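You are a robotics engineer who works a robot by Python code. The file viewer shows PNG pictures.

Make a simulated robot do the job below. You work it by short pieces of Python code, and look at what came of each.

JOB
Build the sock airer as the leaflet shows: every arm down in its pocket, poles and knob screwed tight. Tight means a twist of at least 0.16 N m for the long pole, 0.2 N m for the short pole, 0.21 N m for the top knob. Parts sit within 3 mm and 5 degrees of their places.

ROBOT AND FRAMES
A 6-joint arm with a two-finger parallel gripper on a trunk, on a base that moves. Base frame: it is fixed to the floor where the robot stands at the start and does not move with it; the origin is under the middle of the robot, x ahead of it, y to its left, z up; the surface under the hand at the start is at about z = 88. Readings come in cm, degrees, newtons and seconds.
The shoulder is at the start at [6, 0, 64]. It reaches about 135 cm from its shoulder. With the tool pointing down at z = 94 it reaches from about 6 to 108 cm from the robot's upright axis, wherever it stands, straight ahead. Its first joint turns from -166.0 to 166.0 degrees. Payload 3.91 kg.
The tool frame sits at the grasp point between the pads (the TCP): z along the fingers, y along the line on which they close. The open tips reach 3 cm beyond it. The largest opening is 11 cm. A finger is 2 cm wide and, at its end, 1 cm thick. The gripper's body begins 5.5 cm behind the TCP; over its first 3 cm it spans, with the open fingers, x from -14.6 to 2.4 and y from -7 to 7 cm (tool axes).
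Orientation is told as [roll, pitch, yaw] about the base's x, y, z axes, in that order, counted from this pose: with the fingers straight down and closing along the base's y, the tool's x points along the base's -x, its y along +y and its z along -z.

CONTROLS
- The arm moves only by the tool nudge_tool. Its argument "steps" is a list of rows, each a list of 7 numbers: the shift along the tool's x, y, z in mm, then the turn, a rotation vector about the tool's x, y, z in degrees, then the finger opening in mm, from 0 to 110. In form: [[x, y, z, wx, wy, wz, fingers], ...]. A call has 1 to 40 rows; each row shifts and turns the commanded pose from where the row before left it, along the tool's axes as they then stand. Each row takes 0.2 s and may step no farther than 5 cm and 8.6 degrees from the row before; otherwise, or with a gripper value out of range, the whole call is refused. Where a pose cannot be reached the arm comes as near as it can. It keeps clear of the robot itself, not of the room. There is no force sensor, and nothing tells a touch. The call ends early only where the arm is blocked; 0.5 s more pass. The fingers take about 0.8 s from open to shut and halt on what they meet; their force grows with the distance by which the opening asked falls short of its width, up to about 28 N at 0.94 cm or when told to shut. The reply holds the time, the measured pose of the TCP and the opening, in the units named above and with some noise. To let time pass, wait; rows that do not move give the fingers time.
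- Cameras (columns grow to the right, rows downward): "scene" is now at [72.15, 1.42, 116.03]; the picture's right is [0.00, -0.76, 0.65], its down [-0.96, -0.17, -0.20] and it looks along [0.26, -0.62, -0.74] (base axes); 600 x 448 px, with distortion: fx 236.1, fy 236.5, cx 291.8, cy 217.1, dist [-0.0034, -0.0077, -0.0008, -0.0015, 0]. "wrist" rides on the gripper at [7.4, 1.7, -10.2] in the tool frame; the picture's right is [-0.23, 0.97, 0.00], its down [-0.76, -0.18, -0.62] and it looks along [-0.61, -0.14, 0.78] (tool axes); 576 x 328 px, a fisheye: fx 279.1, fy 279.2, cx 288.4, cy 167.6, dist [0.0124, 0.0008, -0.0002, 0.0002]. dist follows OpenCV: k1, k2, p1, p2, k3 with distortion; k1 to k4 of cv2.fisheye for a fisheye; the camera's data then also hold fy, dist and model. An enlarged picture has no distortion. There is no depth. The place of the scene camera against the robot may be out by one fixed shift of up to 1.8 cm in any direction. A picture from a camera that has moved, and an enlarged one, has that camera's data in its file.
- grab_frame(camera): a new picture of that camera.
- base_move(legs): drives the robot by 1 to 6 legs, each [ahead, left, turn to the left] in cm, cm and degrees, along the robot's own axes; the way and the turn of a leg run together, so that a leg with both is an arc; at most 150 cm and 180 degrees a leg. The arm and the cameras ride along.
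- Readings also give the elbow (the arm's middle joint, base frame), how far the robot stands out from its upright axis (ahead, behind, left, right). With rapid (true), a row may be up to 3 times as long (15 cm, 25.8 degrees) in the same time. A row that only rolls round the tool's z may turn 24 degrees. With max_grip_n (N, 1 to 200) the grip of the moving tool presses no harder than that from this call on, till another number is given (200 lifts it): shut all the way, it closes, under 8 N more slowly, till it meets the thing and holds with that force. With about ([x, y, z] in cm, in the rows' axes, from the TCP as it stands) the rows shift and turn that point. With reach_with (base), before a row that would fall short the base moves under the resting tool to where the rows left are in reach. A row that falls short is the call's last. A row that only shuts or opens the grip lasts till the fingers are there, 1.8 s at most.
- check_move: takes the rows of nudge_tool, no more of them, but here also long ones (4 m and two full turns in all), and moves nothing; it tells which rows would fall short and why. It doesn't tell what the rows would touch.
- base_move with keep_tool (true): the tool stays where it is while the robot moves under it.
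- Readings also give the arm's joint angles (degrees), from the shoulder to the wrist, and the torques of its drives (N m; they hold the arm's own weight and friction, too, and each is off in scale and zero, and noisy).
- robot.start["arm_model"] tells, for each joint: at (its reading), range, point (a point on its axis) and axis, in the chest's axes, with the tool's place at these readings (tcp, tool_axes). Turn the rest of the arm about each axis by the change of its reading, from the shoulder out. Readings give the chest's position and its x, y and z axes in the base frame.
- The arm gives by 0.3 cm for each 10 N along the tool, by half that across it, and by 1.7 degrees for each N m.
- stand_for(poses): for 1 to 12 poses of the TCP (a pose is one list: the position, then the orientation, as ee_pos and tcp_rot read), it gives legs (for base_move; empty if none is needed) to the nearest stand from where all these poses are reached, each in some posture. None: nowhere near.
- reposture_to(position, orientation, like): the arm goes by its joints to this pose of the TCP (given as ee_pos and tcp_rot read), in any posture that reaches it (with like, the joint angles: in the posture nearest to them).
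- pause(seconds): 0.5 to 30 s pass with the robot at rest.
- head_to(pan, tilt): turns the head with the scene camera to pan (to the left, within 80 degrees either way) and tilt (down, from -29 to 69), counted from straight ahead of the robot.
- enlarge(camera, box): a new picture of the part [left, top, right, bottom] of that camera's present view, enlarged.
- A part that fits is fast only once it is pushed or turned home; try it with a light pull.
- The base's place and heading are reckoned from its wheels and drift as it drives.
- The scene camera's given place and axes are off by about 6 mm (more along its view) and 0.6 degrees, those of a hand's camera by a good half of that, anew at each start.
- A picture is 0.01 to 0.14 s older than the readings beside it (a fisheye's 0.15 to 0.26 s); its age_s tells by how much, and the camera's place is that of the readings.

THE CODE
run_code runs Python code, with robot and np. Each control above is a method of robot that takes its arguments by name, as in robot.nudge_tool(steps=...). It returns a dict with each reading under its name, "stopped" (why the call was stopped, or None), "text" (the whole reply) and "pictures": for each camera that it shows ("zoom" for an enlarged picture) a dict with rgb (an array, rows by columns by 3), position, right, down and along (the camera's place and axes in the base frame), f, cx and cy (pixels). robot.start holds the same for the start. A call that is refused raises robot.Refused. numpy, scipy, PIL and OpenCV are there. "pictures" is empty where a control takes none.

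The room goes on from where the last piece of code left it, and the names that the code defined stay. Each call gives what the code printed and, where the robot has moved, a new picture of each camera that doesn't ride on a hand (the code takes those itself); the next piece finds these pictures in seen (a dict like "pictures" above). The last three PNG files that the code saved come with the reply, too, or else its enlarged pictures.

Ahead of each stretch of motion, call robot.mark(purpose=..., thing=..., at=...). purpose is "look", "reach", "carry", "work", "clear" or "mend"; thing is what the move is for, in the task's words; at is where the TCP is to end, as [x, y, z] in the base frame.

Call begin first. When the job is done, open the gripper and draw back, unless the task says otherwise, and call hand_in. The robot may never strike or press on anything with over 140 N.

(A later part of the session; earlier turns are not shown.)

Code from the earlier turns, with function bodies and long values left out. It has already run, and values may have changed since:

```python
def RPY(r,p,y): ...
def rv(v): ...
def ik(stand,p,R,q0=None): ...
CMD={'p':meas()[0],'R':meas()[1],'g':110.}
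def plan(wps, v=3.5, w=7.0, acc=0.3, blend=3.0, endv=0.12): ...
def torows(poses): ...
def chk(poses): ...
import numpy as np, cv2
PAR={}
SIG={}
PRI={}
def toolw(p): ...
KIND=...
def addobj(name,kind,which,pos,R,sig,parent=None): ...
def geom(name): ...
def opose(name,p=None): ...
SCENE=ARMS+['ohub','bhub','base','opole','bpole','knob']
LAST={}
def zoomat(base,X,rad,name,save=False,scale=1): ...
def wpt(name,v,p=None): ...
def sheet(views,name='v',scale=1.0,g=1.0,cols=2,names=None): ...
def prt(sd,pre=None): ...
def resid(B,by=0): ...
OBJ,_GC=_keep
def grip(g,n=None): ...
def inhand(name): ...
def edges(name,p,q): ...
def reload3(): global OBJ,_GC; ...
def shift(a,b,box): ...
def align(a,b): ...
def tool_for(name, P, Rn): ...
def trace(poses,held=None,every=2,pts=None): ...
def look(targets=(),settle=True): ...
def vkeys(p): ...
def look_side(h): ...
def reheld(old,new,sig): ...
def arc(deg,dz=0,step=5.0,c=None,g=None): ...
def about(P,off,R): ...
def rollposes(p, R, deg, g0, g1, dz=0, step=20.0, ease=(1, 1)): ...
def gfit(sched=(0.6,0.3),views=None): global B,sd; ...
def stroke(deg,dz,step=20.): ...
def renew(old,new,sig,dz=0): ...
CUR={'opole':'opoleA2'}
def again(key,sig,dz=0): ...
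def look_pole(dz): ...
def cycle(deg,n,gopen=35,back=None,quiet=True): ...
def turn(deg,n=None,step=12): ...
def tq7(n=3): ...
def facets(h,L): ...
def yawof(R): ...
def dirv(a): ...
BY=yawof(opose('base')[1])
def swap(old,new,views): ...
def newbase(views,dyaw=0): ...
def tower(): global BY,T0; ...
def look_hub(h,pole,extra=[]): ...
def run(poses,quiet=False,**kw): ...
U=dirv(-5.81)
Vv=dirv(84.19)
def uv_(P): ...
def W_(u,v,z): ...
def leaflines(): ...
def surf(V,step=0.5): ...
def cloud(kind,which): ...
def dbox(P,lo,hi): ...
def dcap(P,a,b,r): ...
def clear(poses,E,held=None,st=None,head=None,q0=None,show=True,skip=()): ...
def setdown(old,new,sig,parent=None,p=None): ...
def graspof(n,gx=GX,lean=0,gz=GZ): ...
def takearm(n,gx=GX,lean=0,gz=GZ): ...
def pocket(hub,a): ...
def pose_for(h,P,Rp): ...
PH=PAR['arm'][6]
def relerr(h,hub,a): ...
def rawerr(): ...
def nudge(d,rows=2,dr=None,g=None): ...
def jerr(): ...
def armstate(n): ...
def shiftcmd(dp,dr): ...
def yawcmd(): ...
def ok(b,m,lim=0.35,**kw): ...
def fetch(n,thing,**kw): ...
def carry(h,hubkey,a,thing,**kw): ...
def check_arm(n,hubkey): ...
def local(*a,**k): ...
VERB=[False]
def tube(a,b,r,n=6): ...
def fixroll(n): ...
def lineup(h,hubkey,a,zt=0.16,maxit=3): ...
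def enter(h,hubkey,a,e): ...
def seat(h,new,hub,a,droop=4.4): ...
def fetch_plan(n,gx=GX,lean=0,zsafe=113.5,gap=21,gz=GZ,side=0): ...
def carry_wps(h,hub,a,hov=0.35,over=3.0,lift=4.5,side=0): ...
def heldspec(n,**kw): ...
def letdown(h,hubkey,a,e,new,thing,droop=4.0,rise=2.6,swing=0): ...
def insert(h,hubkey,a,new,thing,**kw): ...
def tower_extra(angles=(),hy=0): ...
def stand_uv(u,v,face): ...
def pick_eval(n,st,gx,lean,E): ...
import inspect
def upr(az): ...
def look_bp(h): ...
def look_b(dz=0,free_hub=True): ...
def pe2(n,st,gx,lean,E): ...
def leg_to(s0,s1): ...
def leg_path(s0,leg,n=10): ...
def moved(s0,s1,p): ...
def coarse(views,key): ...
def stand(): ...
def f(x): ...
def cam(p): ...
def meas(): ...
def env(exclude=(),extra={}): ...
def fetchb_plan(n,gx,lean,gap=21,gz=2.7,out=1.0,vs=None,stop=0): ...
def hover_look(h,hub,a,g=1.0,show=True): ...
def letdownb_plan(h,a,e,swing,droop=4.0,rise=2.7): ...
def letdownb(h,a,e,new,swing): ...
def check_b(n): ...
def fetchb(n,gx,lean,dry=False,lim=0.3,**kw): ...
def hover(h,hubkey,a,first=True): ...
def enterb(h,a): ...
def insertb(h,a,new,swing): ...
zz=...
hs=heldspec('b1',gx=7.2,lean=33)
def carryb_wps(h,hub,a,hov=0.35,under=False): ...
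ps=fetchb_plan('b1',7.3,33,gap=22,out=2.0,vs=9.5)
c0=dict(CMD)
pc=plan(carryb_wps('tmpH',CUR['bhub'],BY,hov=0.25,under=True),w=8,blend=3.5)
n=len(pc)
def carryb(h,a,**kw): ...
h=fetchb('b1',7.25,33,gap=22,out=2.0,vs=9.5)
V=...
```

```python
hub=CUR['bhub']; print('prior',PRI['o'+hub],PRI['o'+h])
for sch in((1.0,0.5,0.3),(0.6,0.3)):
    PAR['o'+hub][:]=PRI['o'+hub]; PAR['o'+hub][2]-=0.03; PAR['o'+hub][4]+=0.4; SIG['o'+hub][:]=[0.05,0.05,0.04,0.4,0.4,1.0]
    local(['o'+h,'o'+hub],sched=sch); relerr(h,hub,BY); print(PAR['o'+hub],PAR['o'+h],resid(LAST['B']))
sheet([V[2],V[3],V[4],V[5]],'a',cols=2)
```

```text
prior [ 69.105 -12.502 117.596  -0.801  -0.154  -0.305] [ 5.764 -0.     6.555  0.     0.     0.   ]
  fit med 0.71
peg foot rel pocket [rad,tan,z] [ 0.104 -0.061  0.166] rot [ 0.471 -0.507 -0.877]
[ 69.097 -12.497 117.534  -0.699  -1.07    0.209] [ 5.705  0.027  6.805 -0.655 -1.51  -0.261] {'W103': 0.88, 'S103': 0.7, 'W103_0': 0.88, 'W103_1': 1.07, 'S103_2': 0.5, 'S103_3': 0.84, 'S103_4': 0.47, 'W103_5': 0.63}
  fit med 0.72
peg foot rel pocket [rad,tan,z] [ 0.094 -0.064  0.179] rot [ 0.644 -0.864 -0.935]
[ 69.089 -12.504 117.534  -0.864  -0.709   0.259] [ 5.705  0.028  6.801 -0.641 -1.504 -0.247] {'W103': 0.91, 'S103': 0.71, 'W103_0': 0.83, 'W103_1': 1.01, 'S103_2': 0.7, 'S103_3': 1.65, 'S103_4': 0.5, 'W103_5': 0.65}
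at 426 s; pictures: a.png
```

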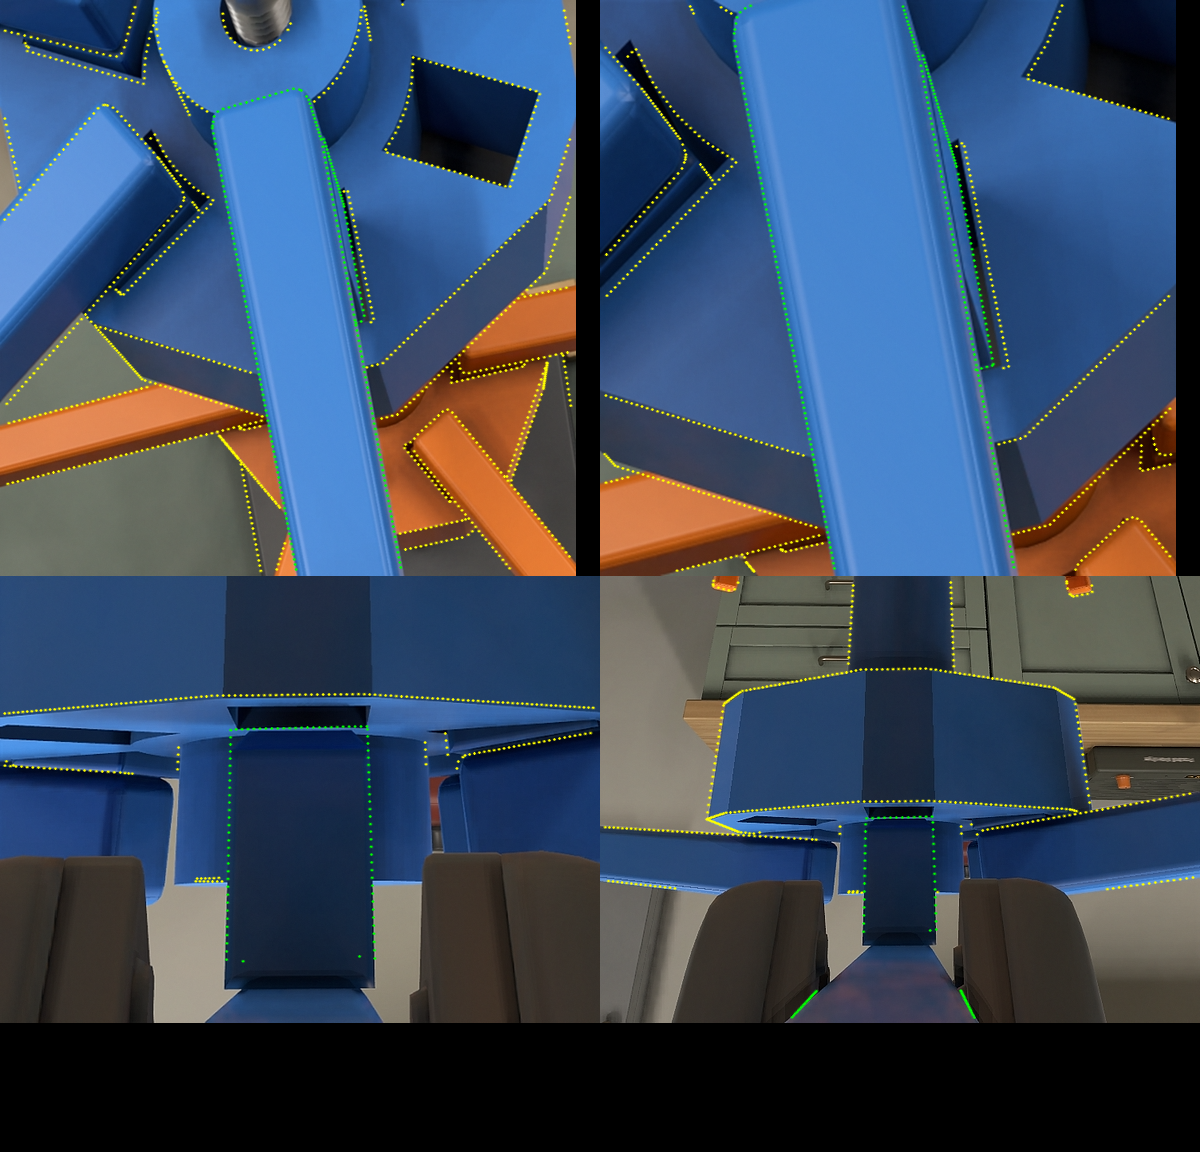

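```python
for z0 in(6.555,6.62):
    PAR['o'+h][:]=PRI['o'+h]; PAR['o'+h][1]=0.025; PAR['o'+h][2]=z0; PAR['o'+h][0]=5.80+(z0-6.555)*0.0; SIG['o'+h][:]=[0.12,0.04,0.12,0.3,0.4,0.3]
    PAR['o'+hub][:]=PRI['o'+hub]; PAR['o'+hub][4]-=0.5
    local(['o'+h,'o'+hub],sched=(0.9,0.5,0.3)); relerr(h,hub,BY); print(PAR['o'+hub],PAR['o'+h],resid(LAST['B']))
sheet([V[2],V[3],V[4],V[5]],'a',cols=2)
```

```text
fit med 0.64
peg foot rel pocket [rad,tan,z] [ 0.189 -0.026  0.342] rot [ 0.142  0.373 -0.435]
[ 69.059 -12.512 117.537  -0.845  -0.831  -0.346] [ 5.726  0.04   6.591 -0.288 -0.38   0.116] {'W103': 0.83, 'S103': 0.71, 'W103_0': 0.64, 'W103_1': 0.81, 'S103_2': 0.55, 'S103_3': 0.56, 'S103_4': 0.52, 'W103_5': 0.64}
  fit med 0.64
peg foot rel pocket [rad,tan,z] [ 0.187 -0.026  0.34 ] rot [ 0.164  0.332 -0.442]
[ 69.058 -12.513 117.54   -0.867  -0.793  -0.34 ] [ 5.727  0.04   6.593 -0.285 -0.388  0.119] {'W103': 0.83, 'S103': 0.73, 'W103_0': 0.62, 'W103_1': 0.8, 'S103_2': 0.56, 'S103_3': 0.57, 'S103_4': 0.52, 'W103_5': 0.66}
at 426 s; pictures: a.png
```

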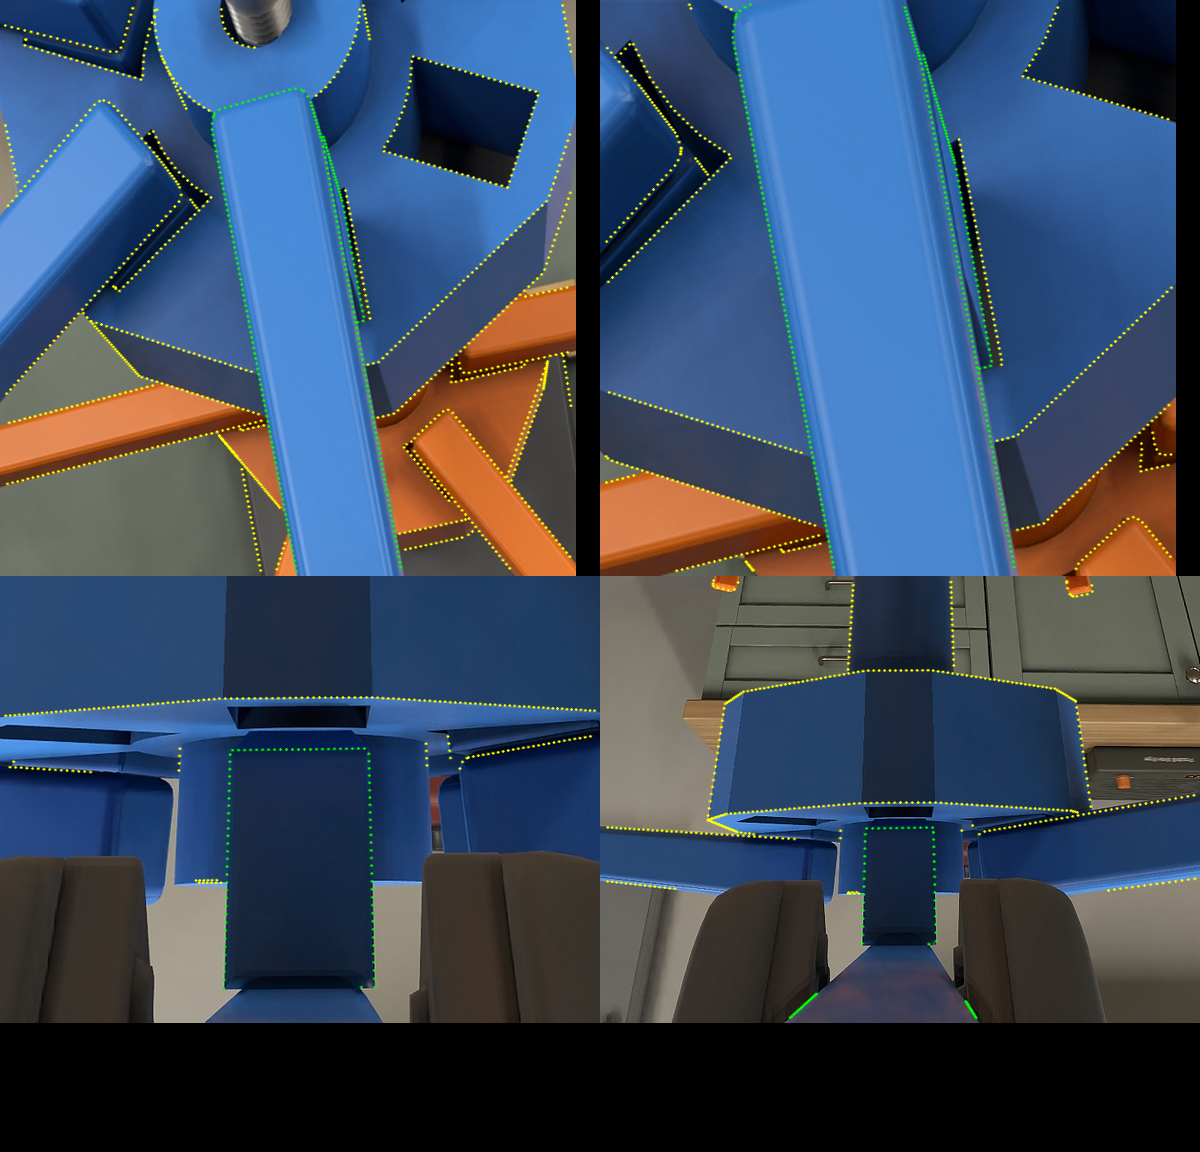

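```python
PRI['o'+h][:]=PAR['o'+h]; SIG['o'+h][:]=[0.02,0.02,0.02,0.1,0.2,0.1]
exec(inspect.getsource(enterb).replace(">0.16 or",">0.22 or").replace("zs=[z*0.75,z*0.4,0.0,-0.2,-0.38]","zs=[z*0.85,z*0.55,0.03,-0.2,-0.38]").replace("c=-e[:2]*0.8","c=-e[:2]*0.85"))
insertb(h,BY,'bP5',-62)
```

```text
peg foot rel pocket [rad,tan,z] [ 0.187 -0.026  0.34 ] rot [ 0.164  0.332 -0.442]
  fit med 0.68
peg foot rel pocket [rad,tan,z] [ 0.002 -0.063 -0.458] rot [0.318 1.078 0.104]
t 430.0 p [ 80.127 -13.577 121.898] rpy [0.9, 35.3, -5.7] gap 1.09 | meas-cmd [-0.013 -0.161  0.054] [ 0.055 -0.086 -0.162] | q [18.8, 14.6, 0.0, 60.2, 36.8, 108.1, 89.1] tq [1.1, -40.54, -0.11, -19.48, 0.51, -0.22, 0.1]
  fit med 0.75
  fit med 0.63
bP5 rel pocket [ 0.126 -0.021  0.174] [-0.059  3.461 -0.123] world droop 3.3 yaw -63.6
bP4 rel pocket [ 0.079 -0.011  0.194] [-0.416  5.275 -0.555] world droop 5.3 yaw -124.0
bP3 rel pocket [ 0.083 -0.022  0.161] [ 0.127  4.798 -0.371] world droop 5.0 yaw 176.1
bP2 rel pocket [ 0.001 -0.014  0.205] [ 0.05   5.029 -0.089] world droop 5.2 yaw 116.4
bP1 rel pocket [0.07  0.001 0.162] [-0.258  4.955 -0.28 ] world droop 4.9 yaw 56.2
hub [ 68.963 -12.511 117.535] rpy [-0.239 -0.052 56.508]
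raw err [ 0.043 -0.181  0.062] [-0.045 -0.03  -0.057]
at 435 s; pictures: scene, a.png
```

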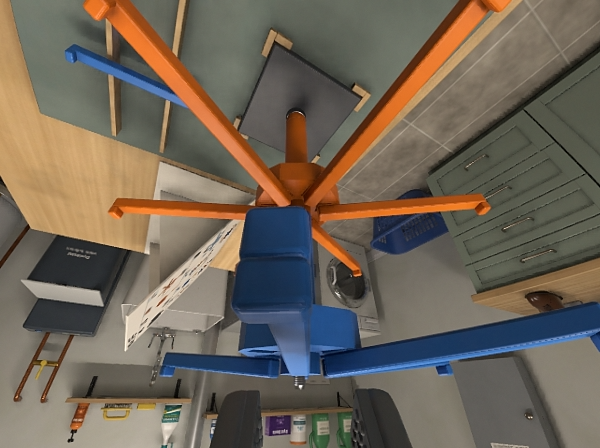

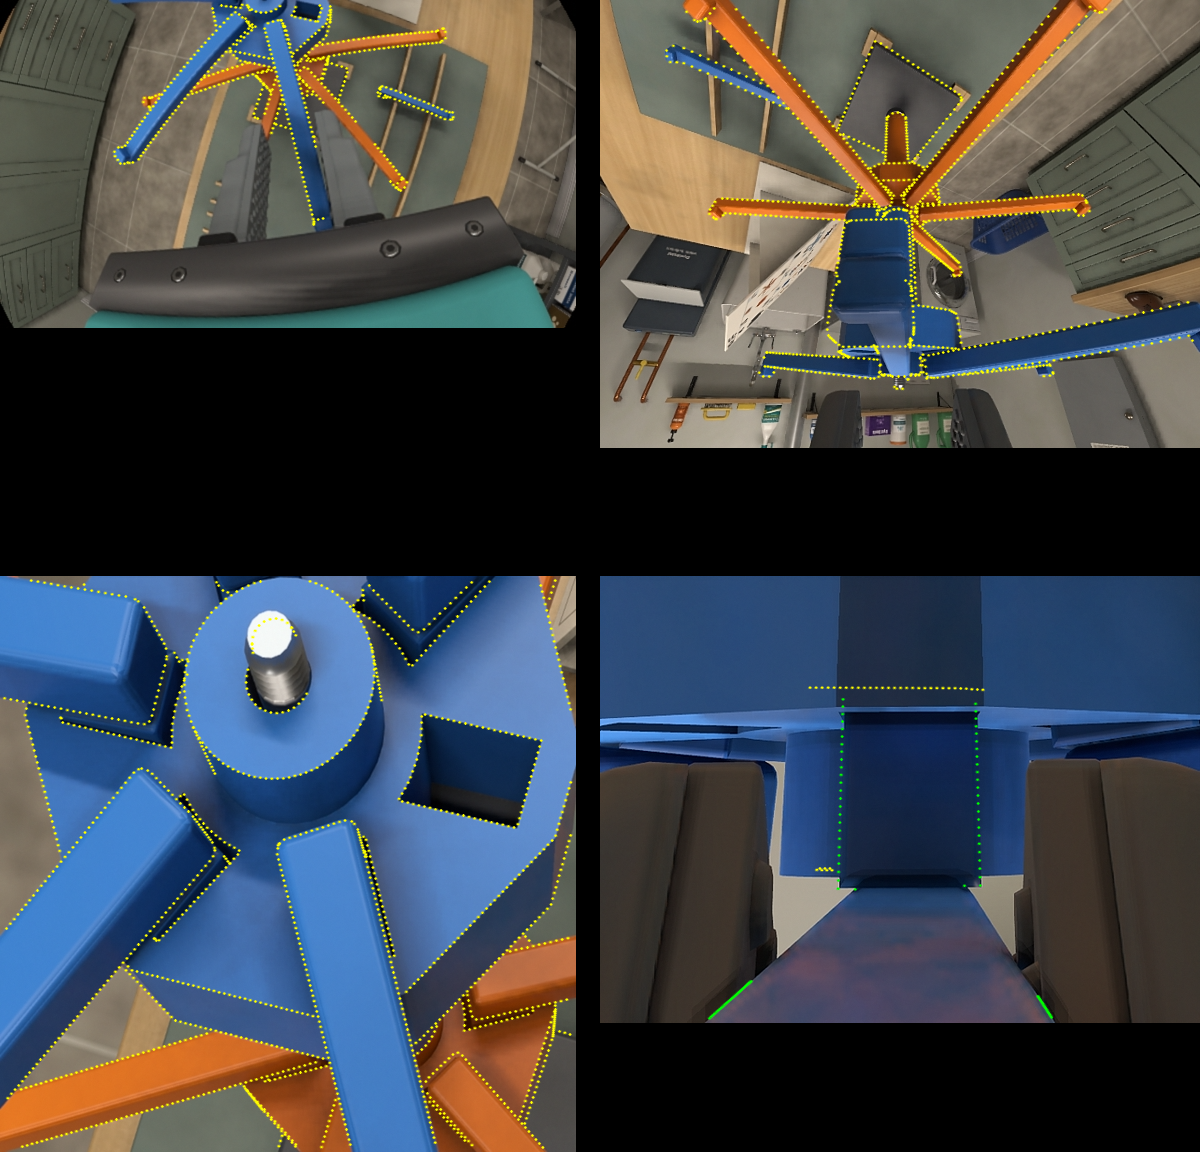

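```python
def hover(h,hubkey,a,first=True):
    hub=CUR[hubkey]; V=hover_look(h,hub,a); PRI['o'+hub][:]=PAR['o'+hub]; SIG['o'+hub][:]=[0.08,0.08,0.05,0.5,0.5,1.5] if first else [0.05,0.05,0.03,0.2,0.2,1.0]
    if first:
        local(['o'+hub],names=[x for x in SCENE if x!=h and OBJ[x]['parent']!=hub],sched=(3,2,1,0.5)); SIG['o'+h][:]=[0.12,0.04,0.12,0.3,0.4,0.3]; PAR['o'+h][1]=0.025
    local(['o'+h,'o'+hub],sched=(1.0,0.5,0.3)); return relerr(h,hub,a)
PAR['obP5'][:]=PRI['obP5']; local(['obP5'],views=[v for v in LAST['V']],sched=(1.5,0.8,0.4)); armstate('bP5')
h=fetchb('b3',7.2,33,gap=22,out=1.8,vs=3.2)
if h and carryb(h,BY,hov=0.3):
    V=LAST['V']; print(PAR['o'+h],PAR['o'+CUR['bhub']],PAR[LAST['stop']]); sheet([V[0],V[1],V[2],V[4]],'a',cols=2)
```

```text
fit med 0.62
bP5 rel pocket [ 0.099 -0.018  0.163] [ 0.436  4.918 -0.131] world droop 4.7 yaw -63.6
n 19 joint margin 9.1 [ 27.  19.  64.  33. 106.  80.] ikerr 0.00 {'finger': (0.5, 'b3', 16), 'palm': (3.9, 'b3', 18), 'cam': (1.4, 'oP1', 16), 'head': (1.3, 'table', 18)}
t 438.9 p [ 91.234 -10.213  93.439] rpy [-0.2, 33.2, -7.5] gap 2.25 | meas-cmd [ 0.021  0.12  -0.076] [-0.148  0.213 -0.295] | q [25.5, 18.6, 0.0, 84.2, 31.6, 88.0, 68.8] tq [0.85, -44.75, 0.33, -20.61, 0.38, -0.09, 0.15]
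t 439.7 p [ 91.196 -10.264  93.449] rpy [-0.1, 33.2, -7.4] gap 1.09 | meas-cmd [-0.018  0.069 -0.066] [-0.065  0.204 -0.249] | q [25.4, 18.6, 0.0, 84.3, 31.6, 88.1, 68.9] tq [0.5, -43.98, -0.25, -20.87, 0.5, 0.13, 0.19]
n 16 joint margin 0.8 [ 20.  19.  52.  35. 114.  90.] ikerr 0.00 {'finger': (1.0, 'rails', 0), 'cam': (1.5, 'oP1', 0), 'head': (2.2, 'table', 0), 'held': (2.2, 'bhub_1', 10)}
  fit med 0.72
peg foot rel pocket [rad,tan,z] [0.026 0.023 0.428] rot [ 0.564  0.181 -0.397]
raw err [ 0.132 -0.08   0.119] [ 0.061 -0.002 -0.22 ]
[ 5.844  0.021  6.631 -0.556 -0.344 -0.125] [ 68.949 -12.53  117.481  -0.443   2.179   1.887] [-0.034 -0.08   0.058 -0.087 -0.224 -0.147]
at 444 s; pictures: scene, a.png
```

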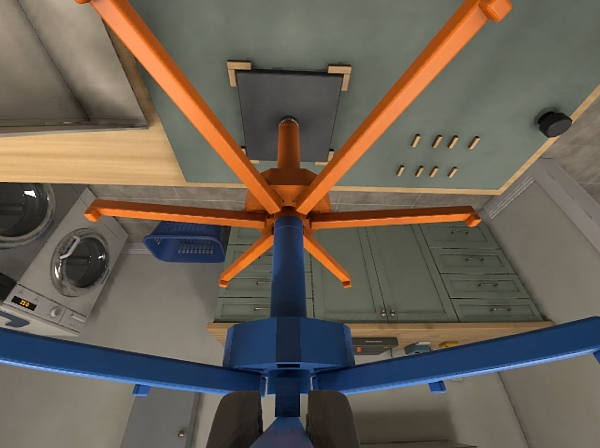

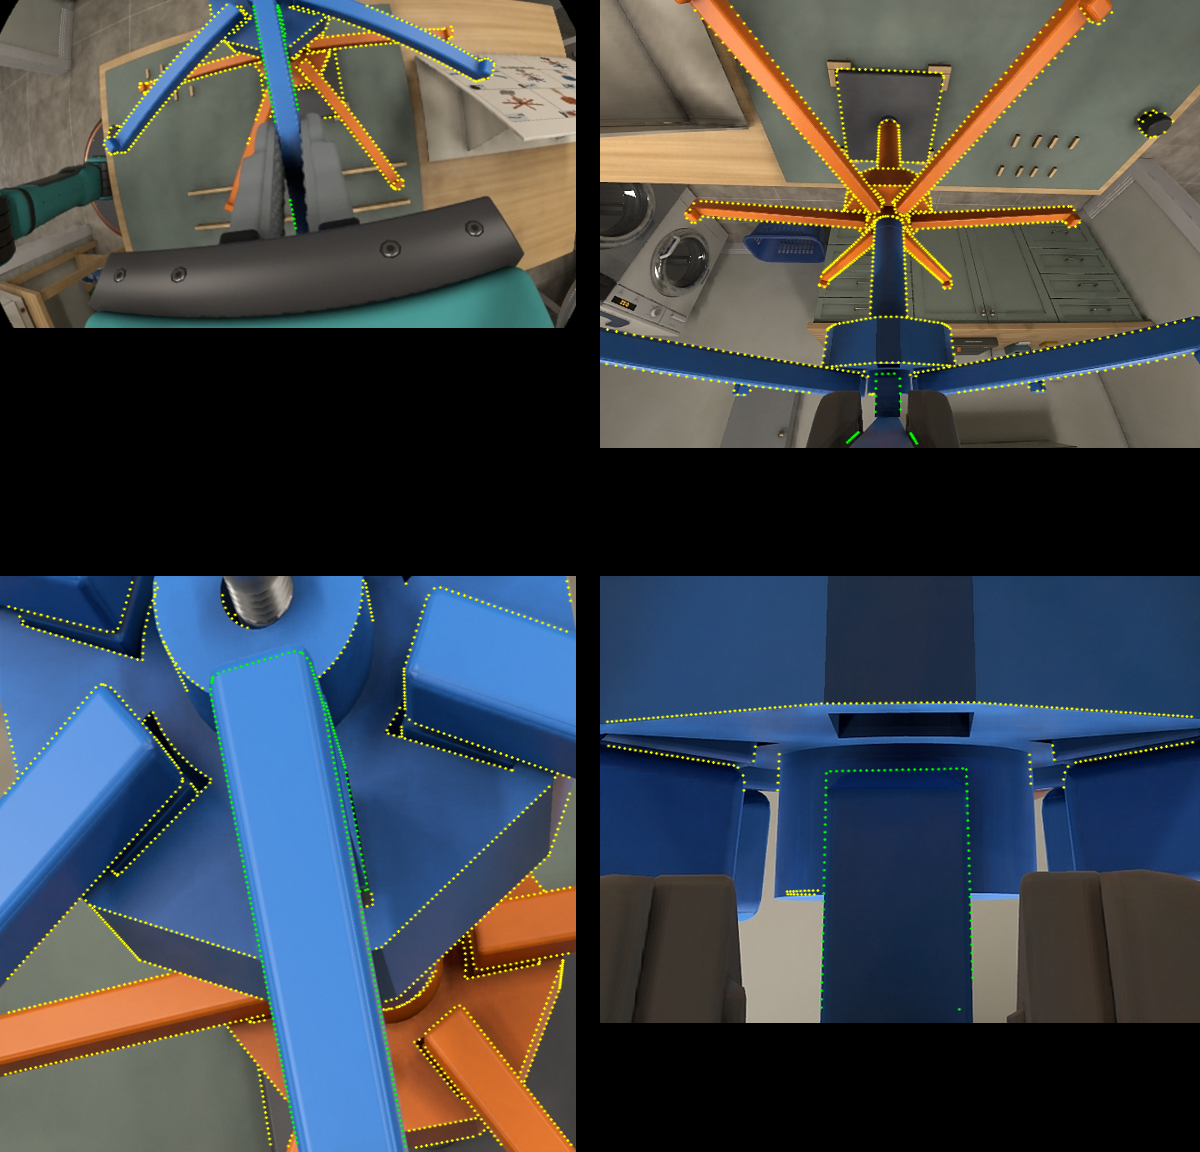

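```python
hub=CUR['bhub']; dn=opose(h)[1][:,2]
PAR['o'+h][:3]+=dn*0.15; PAR['o'+h][4]+=0.4
local(['o'+h,'o'+hub],sched=(0.7,0.4,0.3)); relerr(h,hub,BY); print(PAR['o'+hub],PAR['o'+h],resid(LAST['B']),yawof(pocket(hub,BY)[1]))
sheet([V[2],V[3],V[4],V[5]],'a',cols=2)
```

```text
fit med 0.69
peg foot rel pocket [rad,tan,z] [0.036 0.021 0.57 ] rot [ 0.101  0.411 -0.378]
[ 68.949 -12.53  117.479  -0.419   2.149   1.876] [ 5.91   0.031  6.507 -0.19  -0.144  0.11 ] {'W106': 0.95, 'S106': 0.72, 'W106_0': 0.64, 'W106_1': 0.88, 'S106_2': 0.66, 'S106_3': 0.89, 'S106_4': 0.54, 'W106_5': 0.69} -3.5263943033574128
at 444 s; pictures: a.png
```

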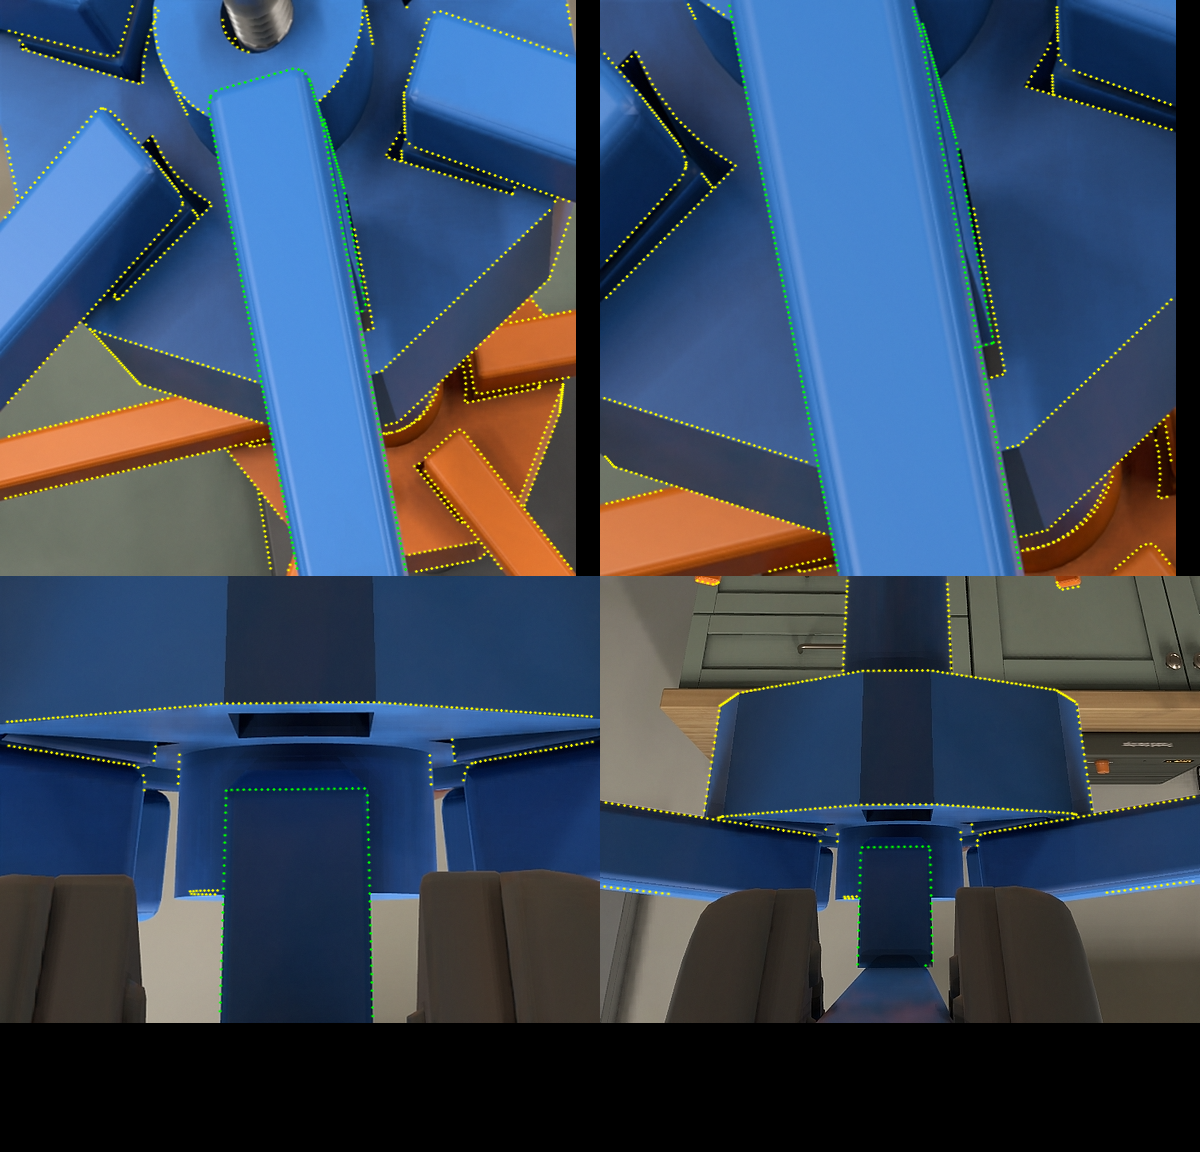

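```python
PRI['o'+h][:]=PAR['o'+h]; SIG['o'+h][:]=[0.02,0.02,0.02,0.1,0.2,0.1]
robot.mark(purpose='work',thing='blue arm',at=list(map(float,CMD['p']-[0,0,2.4])))
e=enterb(h,BY); Ve=LAST['V']; yp=yawof(pocket(hub,BY)[1]); print('pocket yaw',yp)
if e[2]<-0.2 and abs(e[0])<0.13 and abs(e[1])<0.1:
    sw=float(np.clip(-5.4-yp-0.4,-3.5,0)); print('swing',sw)
    n=letdown(h,'bhub',BY,e,'bP6','blue arm',swing=sw,rise=2.7)
    if n: V=check_b(n); sheet([V[0],V[1],V[2],Ve[4]],'a',cols=2)
else: sheet(Ve[:6],'a',cols=3)
```

```text
peg foot rel pocket [rad,tan,z] [0.036 0.021 0.57 ] rot [ 0.101  0.411 -0.378]
  fit med 0.77
peg foot rel pocket [rad,tan,z] [ 0.006  0.025 -0.425] rot [0.126 0.668 0.004]
pocket yaw -4.161968991862131
swing -1.6380310081378693
t 447.9 p [ 80.437 -13.61  121.338] rpy [0.0, 37.2, -6.5] gap 1.09 | meas-cmd [ 0.299 -0.067  0.045] [ 0.063  0.424 -0.058] | q [19.3, 14.4, 0.0, 61.5, 38.5, 107.9, 89.4] tq [0.39, -39.91, -0.23, -18.44, 0.52, 0.01, 0.19]
bP5 rel pocket [ 0.067 -0.028  0.149] [-1.081  4.882 -0.342] world droop 4.9 yaw -66.1
bP6 rel pocket [ 0.094 -0.023  0.183] [ 0.196  4.765 -0.1  ] world droop 4.8 yaw -5.8
bP4 rel pocket [ 0.064 -0.007  0.171] [ 0.023  4.675 -0.276] world droop 4.6 yaw -126.0
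bP3 rel pocket [ 0.083 -0.022  0.161] [ 0.127  4.798 -0.371] world droop 4.8 yaw 174.0
bP2 rel pocket [ 0.068 -0.043  0.125] [ 0.125  4.647 -0.105] world droop 4.6 yaw 114.2
bP1 rel pocket [0.072 0.024 0.145] [0.695 4.821 0.204] world droop 4.9 yaw 54.6
hub [ 68.939 -12.514 117.537] rpy [ 0.03   0.038 54.327]
raw err [ 0.027 -0.183 -0.009] [-0.205 -0.203 -0.158]
at 450 s; pictures: scene, a.png
```

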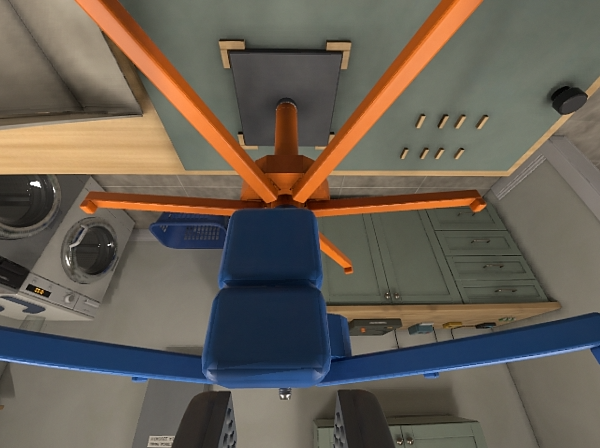

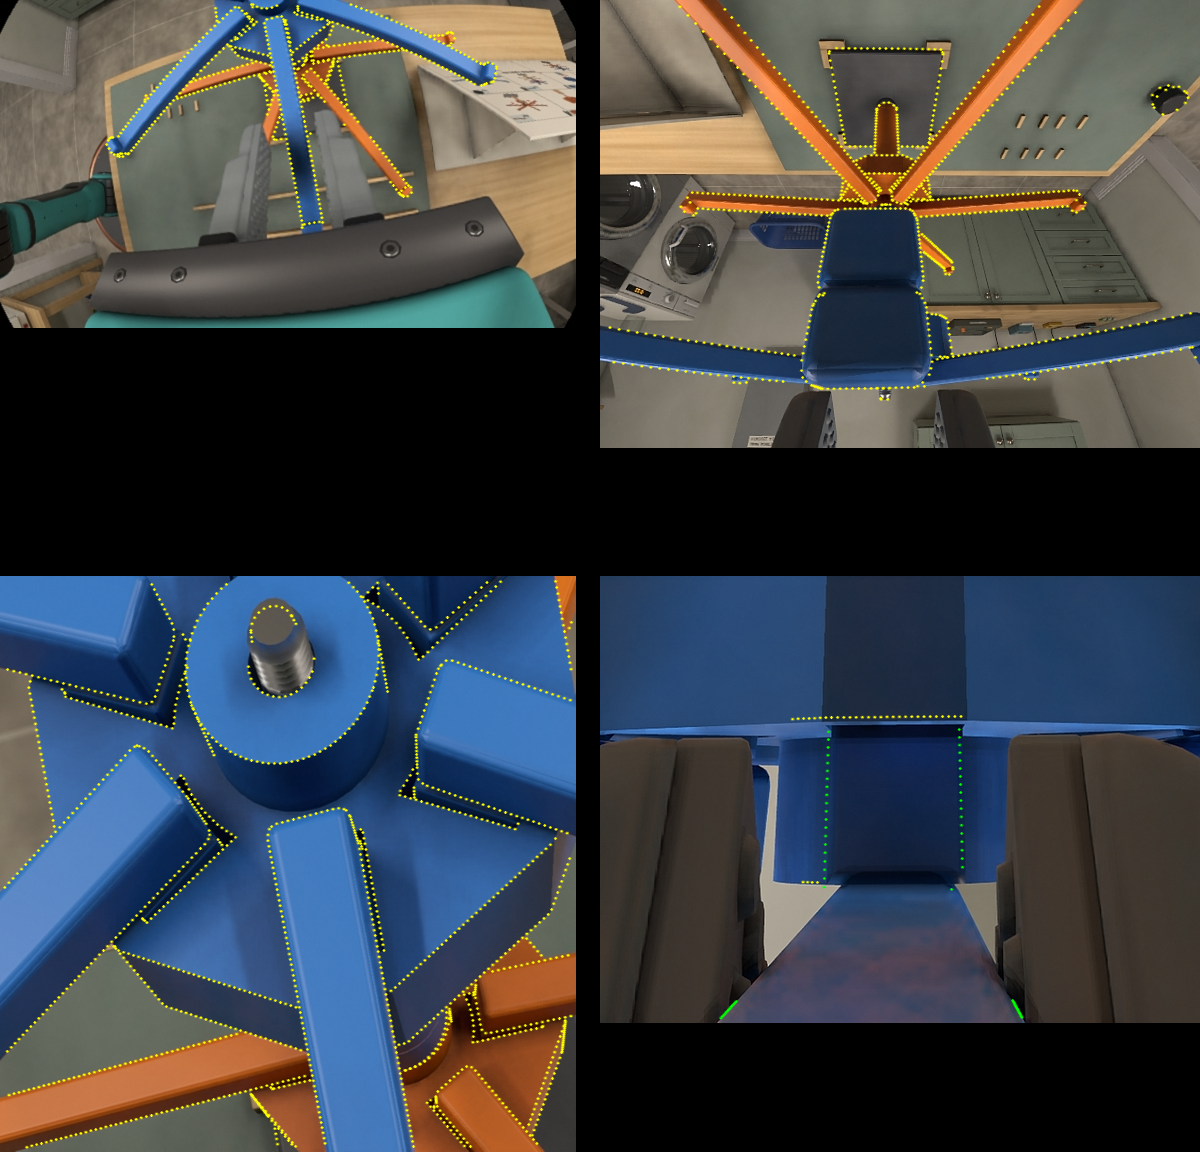

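```python
tk,Rk=opose('knob'); print(tk,yawof(Rk),PAR['knob']); print(geom('knob')[0][0].shape if isinstance(geom('knob'),list) else '')
G=KIND['knob'][0](PAR,'')
for rg,fl,_ in G: print(rg.shape,fl,np.round(rg[:,0],2).tolist(),np.degrees(np.arctan2(rg[0,:3,1],rg[0,:3,0])).round(1))
TK=np.array([*opose(CUR['bhub'])[0][:2],0]); print(TK,wpt(CUR['bpole'],[0,0,13.73]))
def test(z,j7s,tilt=0):
    s=stand(); q=ik(s,np.array([69.03,-12.5,z]),RPY(0,0,s[2]))[0]; out=[]
    for j7 in j7s:
        y=s[2]+q[6]-j7; Rm=RPY(0,0,s[2]+q[6]-j7/2); Rt=rv(dirv(s[2]-90)*tilt)@RPY(0,0,y); P=np.array([69.03,-12.5,z])
        tx=robot.check_move(steps=torows([(P-Vv*8,RPY(0,0,s[2]-40),30),(P,RPY(0,0,s[2]),30),(P,Rm,30),(P,Rt,30)]))['text']; out.append((j7,'ok' if 'every row' in tx else tx[:130]))
    print(z,round(q[5],1),out)
test(124.7,(-150,-140,-130,-120,120,130,140,150)); test(125.2,(-130,-120)); test(125.5,(-120,))
```

```text
[ 67.028 -50.418  89.124] 15.504319757061506 [1.085 1.076 1.598 2.78  0.164]

(2, 36, 3) s- [[1.08, 0.0, 0.0], [1.08, 0.0, 1.08]] [ 0. 10. 20.]
(4, 12, 3) ssss [[1.43, 0.0, 1.08], [1.6, 0.0, 1.24], [1.6, 0.0, 2.62], [1.43, 0.0, 2.78]] [ 0. 30. 60.]
[ 68.939 -12.514   0.   ] [ 69.04  -12.487 121.703]
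124.7 113.9 [(-150, "would fall short: row 4 (row 4: the arm would meet the robot's body; short by 0.0 cm and 11.0 degrees; no clear posture reaches th"), (-140, 'ok'), (-130, 'ok'), (-120, 'ok'), (120, 'ok'), (130, 'ok'), (140, 'ok'), (150, "would fall short: row 4 (row 4: the arm would meet the robot's body; short by 0.0 cm and 10.0 degrees; no clear posture reaches th")]
125.2 114.7 [(-130, 'ok'), (-120, 'ok')]
125.5 115.2 [(-120, 'ok')]
at 450 s; pictures: scene
```

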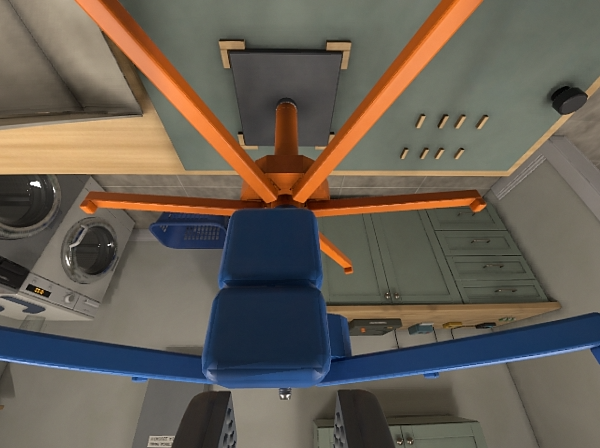

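```python
for x in SCENE:
    if OBJ[x]['parent']==CUR['bhub']: fixroll(x)
pg=tk+[0,0,3.3]; Rg=RPY(0,0,90.5); p0=CMD['p']
wps=[(W_(11.5,-5,124.7),RPY(0,31,3),30),(W_(7,-27,121),RPY(0,10,55),42),(W_(2.2,-37.3,108),RPY(0,0,87),46),(pg+[0,0,4.5],Rg,46),(pg,Rg,46,1.5)]
ps=plan(wps,w=8,blend=3.5); b,m,q=clear(ps,env()); trace(ps,every=3); tx=robot.check_move(steps=torows(ps))['text']; print(tx)
print([clear([x],env(exclude=('knob',)),show=False,q0='auto')[0]['finger'][0] for x in ps[:8]])
```

```text
n 23 joint margin -1.1 [ 16.   6.  68.  24. 116.  67.] ikerr 0.00 {'finger': (-0.4, 'bP5', 5), 'head': (0.8, 'bP5', 10)}
0 [ 80.1 -14.4 124.1] [ 19.  16.  57.  38. 111.  91.] m4 wrist [ 92. -15. 141.] elb [ 78. -64. 120.] 
3 [ 78.9 -22.2 124.1] [ 17.   9.  64.  28. 116.  74.] m-1 wrist [ 88. -21. 142.] elb [ 76. -70. 122.] 
6 [ 76.1 -31.2 122.5] [ 13.   0.  75.  17. 116.  52.] m-1 wrist [ 82. -28. 142.] elb [ 73. -79. 123.] 
9 [ 73.2 -39.9 120.4] [  6.  -9.  86.   6. 112.  33.] m3 wrist [ 75. -37. 141.] elb [ 72. -89. 123.] 
12 [ 69.7 -46.  113. ] [ -0. -18. 101.   2. 101.  18.] m14 wrist [ 70. -45. 134.] elb [ 73. -98. 122.] 
15 [ 67.3 -50.  104.3] [ -6. -25. 114.   0.  90.  10.] m25 wrist [ 67. -50. 125.] elb [  75. -104.  120.] 
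18 [ 67.1 -50.4  97. ] [ -6. -25. 122.   0.  83.   8.] m25 wrist [ 67. -50. 117.] elb [  75. -105.  120.] 
21 [ 67.  -50.4  92.9] [ -6. -25. 126.   0.  79.   8.] m21 wrist [ 67. -50. 113.] elb [  75. -104.  120.] 
22 [ 67.  -50.4  92.4] [ -6. -25. 127.   0.  78.   8.] m20 wrist [ 67. -50. 113.] elb [  75. -104.  120.] 
every row is in reach
[0.7, 0.9, 2.7, 2.1, 1.3, -0.4, 1.3, 4.2]
at 450 s; pictures: scene
```

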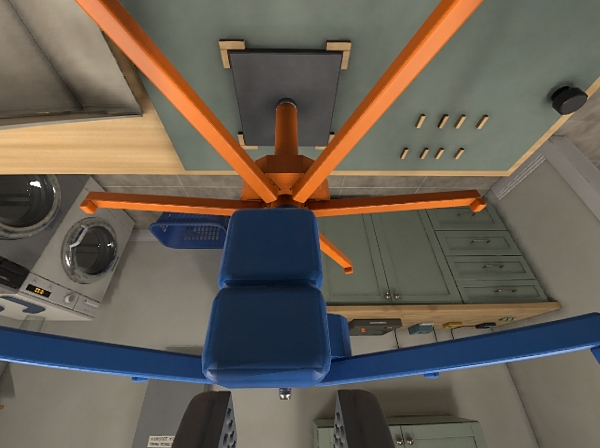

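```python
wps=[(W_(13,-4.5,124.6),RPY(0,37,-8),30),(W_(14.5,-22,119.5),RPY(0,25,4),40),(W_(6,-36,109),RPY(0,7,62),46),(pg+[0,0,7],Rg,46),(pg+[0,0,3.5],Rg,46),(pg,Rg,46,1.5)]
ps=plan(wps,w=8,blend=3.5); b,m,q=clear(ps,env()); tx=robot.check_move(steps=torows(ps))['text']; print(tx)
fc=[clear([x],env(exclude=('knob',)),show=False,q0='auto')[0]['finger'][0] for x in ps[:9]]; print(fc)
if ok(b,m,lim=0.25) and m>1.5 and min(fc[1:])>0.8 and 'every row' in tx:
    robot.mark(purpose='reach',thing='top knob',at=list(map(float,pg)))
    if run(ps):
        V=look([(wpt('knob',[0,0,1.5]),2.4),(wpt(CUR['base'],[0,0,1]),7.5),(wpt('oP5',[[8,0,0],[16,0,1]]),2)])
        SIG['oknob'][:]=[0.3,0.3,0,0,0,10]; PRI['oknob'][:]=PAR['oknob']
        VERB[0]=True; local(['oknob'],sched=(3,2,1,0.5,0.3)); VERB[0]=False; rawerr()
        tp,tR,_=toolw(LAST['w']); t,R=opose('knob'); print('knob in tool',tR.T@(t-tp),yawof(R)); sheet(V[:4],'a')
```

```text
n 24 joint margin 4.7 [ 19.  16.  57.  39. 110.  92.] ikerr 0.00 {'finger': (0.3, 'table', 23), 'head': (2.8, 'oP5', 16)}
every row is in reach
[0.7, 1.0, 2.4, 3.4, 3.4, 3.4, 4.7, 6.7, 8.3]
t 456.5 p [ 67.18  -50.494  92.348] rpy [-0.1, -0.1, 89.2] gap 4.61 | meas-cmd [ 0.152 -0.075 -0.076] [ 0.099 -0.103  0.011] | q [-5.8, -25.4, 0.0, 127.2, -0.1, 78.0, 7.9] tq [1.43, 0.6, -0.54, -21.28, -0.15, -0.44, 0.06]
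local: n 366 med 0.56 | tool [ 67.221 -50.365  92.242] [-0.046 -0.264 90.526] | -cmd [ 0.193  0.054 -0.182] [ 0.265 -0.044  0.026] | corr [ 0.009 -0.007 -0.025  0.067  0.063 -0.   ] sd [0.077 0.077 0.01  0.106 0.098 0.12 ] hd [ 0.047 18.114]
   oknob [ 66.894 -50.325   0.      0.      0.     15.419] sd [0.077 0.078 0.    0.    0.    0.423]
raw err [ 0.193  0.054 -0.182] [ 0.264 -0.044  0.026]
knob in tool [-0.029  0.329  3.117] 15.418761587086774
at 457 s; pictures: scene, a.png
```

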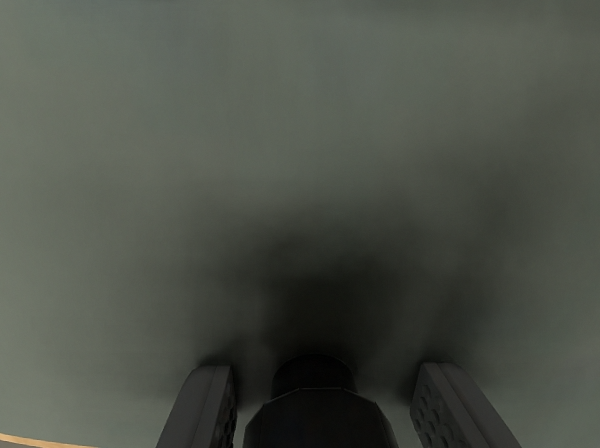

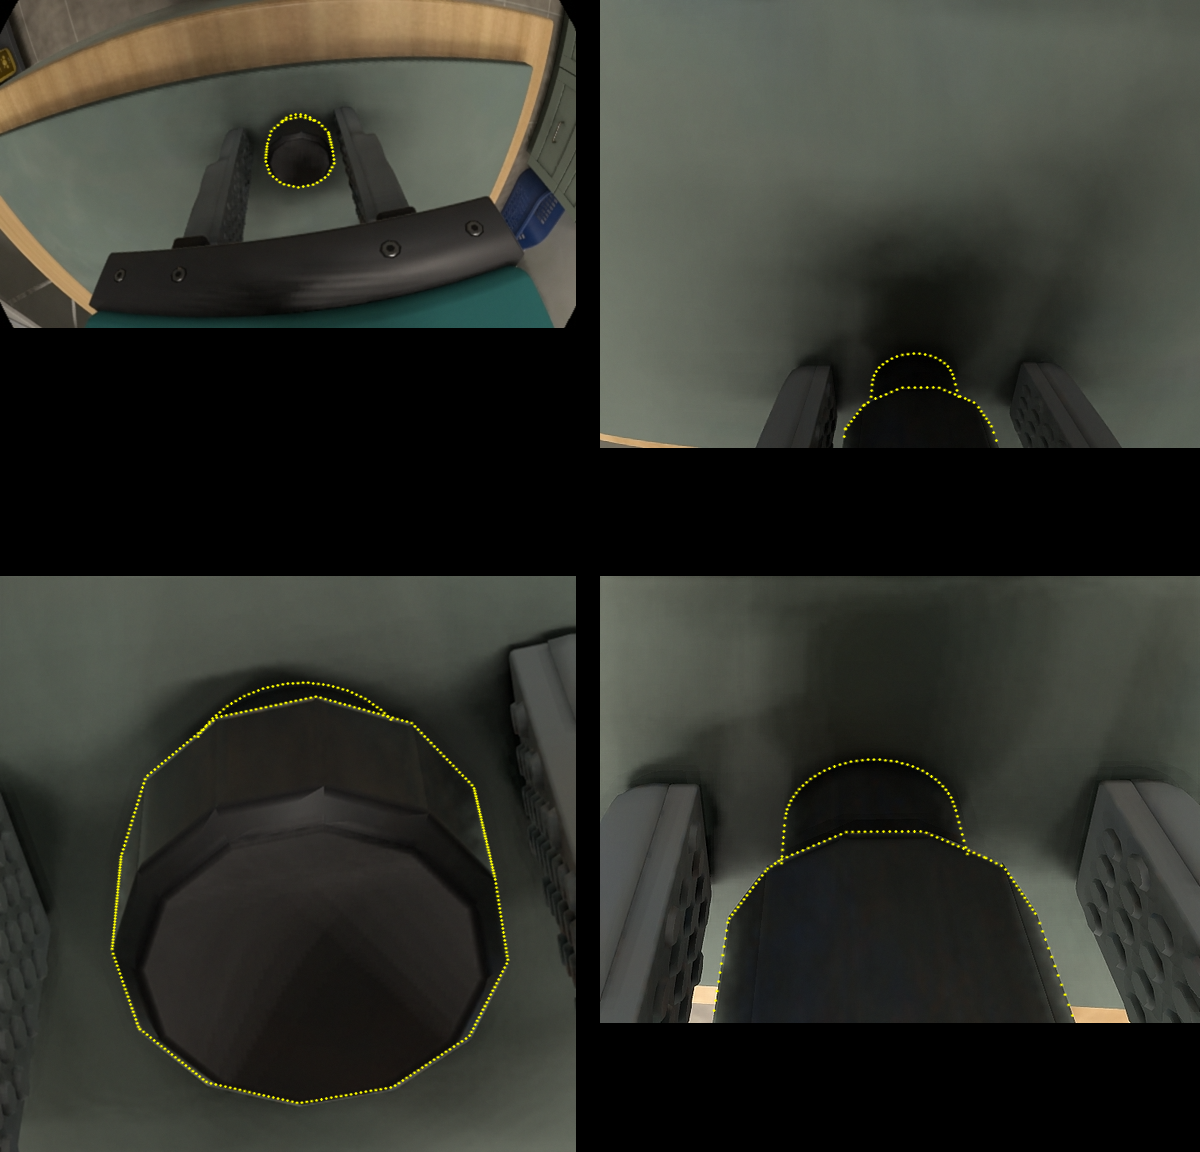

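```python
d=CMD['R']@np.array([-0.02,0.29,-0.10]); p0=CMD['p'].copy(); Rc=CMD['R'].copy()
run([(p0+d*0.6,Rc,42),(p0+d,Rc,38)],quiet=True); grip(0,14)
V=look([(wpt('knob',[0,0,1.5]),2.4)])
tp,tR,_=toolw(LAST['w']); t,R=opose('knob'); addobj('knobH','knob','',[0,0,3.22],tR.T@R,[0.15,0.05,0.15,0.5,0.5,2],'tool'); SCENE[SCENE.index('knob')]='knobH'
V=look([(wpt('knobH',[0,0,1.5]),2.4)]); local(['oknobH'],sched=(2,1,0.5,0.3)); print(opose('knobH')); sheet(V[2:4],'a')
TIPB=np.array([69.0,-12.5,121.70]); s=stand(); YK=s[2]+135
Rn=RPY(0,0,YK); ph,Rh=tool_for('knobH',TIPB+[-0.05,0.1,0.3],Rn); ph=ph; Rh=Rn; ph=TIPB+[-0.05,0.1,0.3]-Rh@opose('knobH')[0]; tl=rv(dirv(s[2]-90)*3); print('tilt z',(tl@Rn)[:,2],ph)
p0=CMD['p']
wps=[(p0+[0,0,6],RPY(0,0,94),0),(W_(1.5,-35,116),RPY(0,0,135),0),(W_(0.7,-22,126),tl@RPY(0,0,185),0),(ph+[0,0,1.0]-Vv*2.0,tl@Rn,0),(ph+[0,0,0.35],rv(dirv(s[2]-90)*1.0)@Rn,0,1.0),(ph,Rh,0,0.4)]
ps=plan(wps,w=8,blend=3.5); n=len(ps); b,m,q=clear(ps,env(),'knobH',skip=(0,1)+tuple(range(n-4,n))); trace(ps,'knobH',every=2); chk(ps)
```

```text
t 458.2 p [ 66.817 -50.392  92.388] rpy [0.0, 0.0, 89.2] gap 3.08 | meas-cmd [ 0.08   0.009 -0.136] [-0.002 -0.004  0.011] | q [-6.2, -25.3, 0.0, 127.0, 0.0, 78.2, 8.2] tq [1.59, 0.04, 0.77, -21.32, 0.11, -0.31, -0.01]
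(array([-0.041, -0.007,  3.244]), array([[-0.246, -0.969, -0.016],
       [-0.969,  0.246,  0.009],
       [-0.005,  0.017, -1.   ]]))
tilt z [-0.002  0.052 -0.999] [ 68.982 -12.374 125.244]
n 26 joint margin 0.1 [  -0.   19.   46.   -0.  115. -135.] ikerr 0.00 {'finger': (0.6, 'bpole_15', 25), 'head': (3.5, 'oP5', 3), 'held': (1.5, 'bpole_15', 21)}
0 [ 66.7 -50.4  93.4] [ -7. -25. 126.   0.  79.   8.] m21 wrist [ 67. -50. 114.] elb [  75. -104.  120.] held [ 66.7 -50.4  90.2]
2 [ 66.7 -50.3  98.1] [ -7. -25. 121.   0.  84.   4.] m26 wrist [ 67. -50. 119.] elb [  75. -105.  120.] held [ 66.7 -50.3  94.9]
4 [ 66.8 -49.3 104.8] [ -6. -24. 113.   0.  91. -10.] m24 wrist [ 67. -49. 125.] elb [  75. -103.  120.] held [ 66.8 -49.3 101.5]
6 [ 66.9 -48.2 111.4] [ -6. -22. 105.   0.  97. -26.] m18 wrist [ 67. -48. 132.] elb [  75. -101.  121.] held [ 66.9 -48.2 108.1]
8 [ 67.1 -46.2 116.9] [ -5. -19.  97.  -0. 102. -42.] m13 wrist [ 67. -46. 137.] elb [ 74. -98. 122.] held [ 67.1 -46.2 113.6]
10 [ 67.2 -42.2 120. ] [ -4. -14.  90.  -0. 103. -58.] m12 wrist [ 67. -43. 141.] elb [ 73. -94. 122.] held [ 67.2 -42.1 116.8]
12 [ 67.4 -38.2 123.1] [ -4. -10.  83.  -0. 105. -75.] m10 wrist [ 67. -39. 144.] elb [ 73. -90. 123.] held [ 67.4 -38.1 119.9]
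14 [ 67.6 -33.7 125.8] [ -3.  -5.  76.  -0. 107. -91.] m8 wrist [ 68. -35. 146.] elb [ 72. -84. 123.] held [ 67.6 -33.5 122.5]
16 [ 68.  -27.  126.1] [  -2.    2.   68.   -0.  107. -107.] m8 wrist [ 68. -28. 147.] elb [ 72. -78. 123.] held [ 68.  -26.9 122.9]
18 [ 68.4 -20.4 126.2] [  -1.    9.   60.   -0.  109. -121.] m6 wrist [ 68. -21. 147.] elb [ 71. -70. 122.] held [ 68.4 -20.2 122.9]
20 [ 68.7 -15.9 126.2] [  -0.   14.   53.   -0.  111. -131.] m4 wrist [ 69. -17. 147.] elb [ 71. -65. 120.] held [ 68.6 -15.8 123. ]
22 [ 68.8 -13.7 126. ] [  -0.   17.   49.   -0.  112. -135.] m3 wrist [ 69. -15. 146.] elb [ 71. -62. 119.] held [ 68.8 -13.6 122.8]
24 [ 69.  -12.4 125.5] [  -0.   19.   46.   -0.  114. -135.] m1 wrist [ 69. -13. 146.] elb [ 71. -60. 119.] held [ 68.9 -12.4 122.3]
25 [ 69.  -12.4 125.2] [  -0.   19.   46.   -0.  115. -135.] m0 wrist [ 69. -12. 146.] elb [ 71. -60. 119.] held [ 69.  -12.4 122. ]
every row is in reach
at 459 s; pictures: scene, a.png
```

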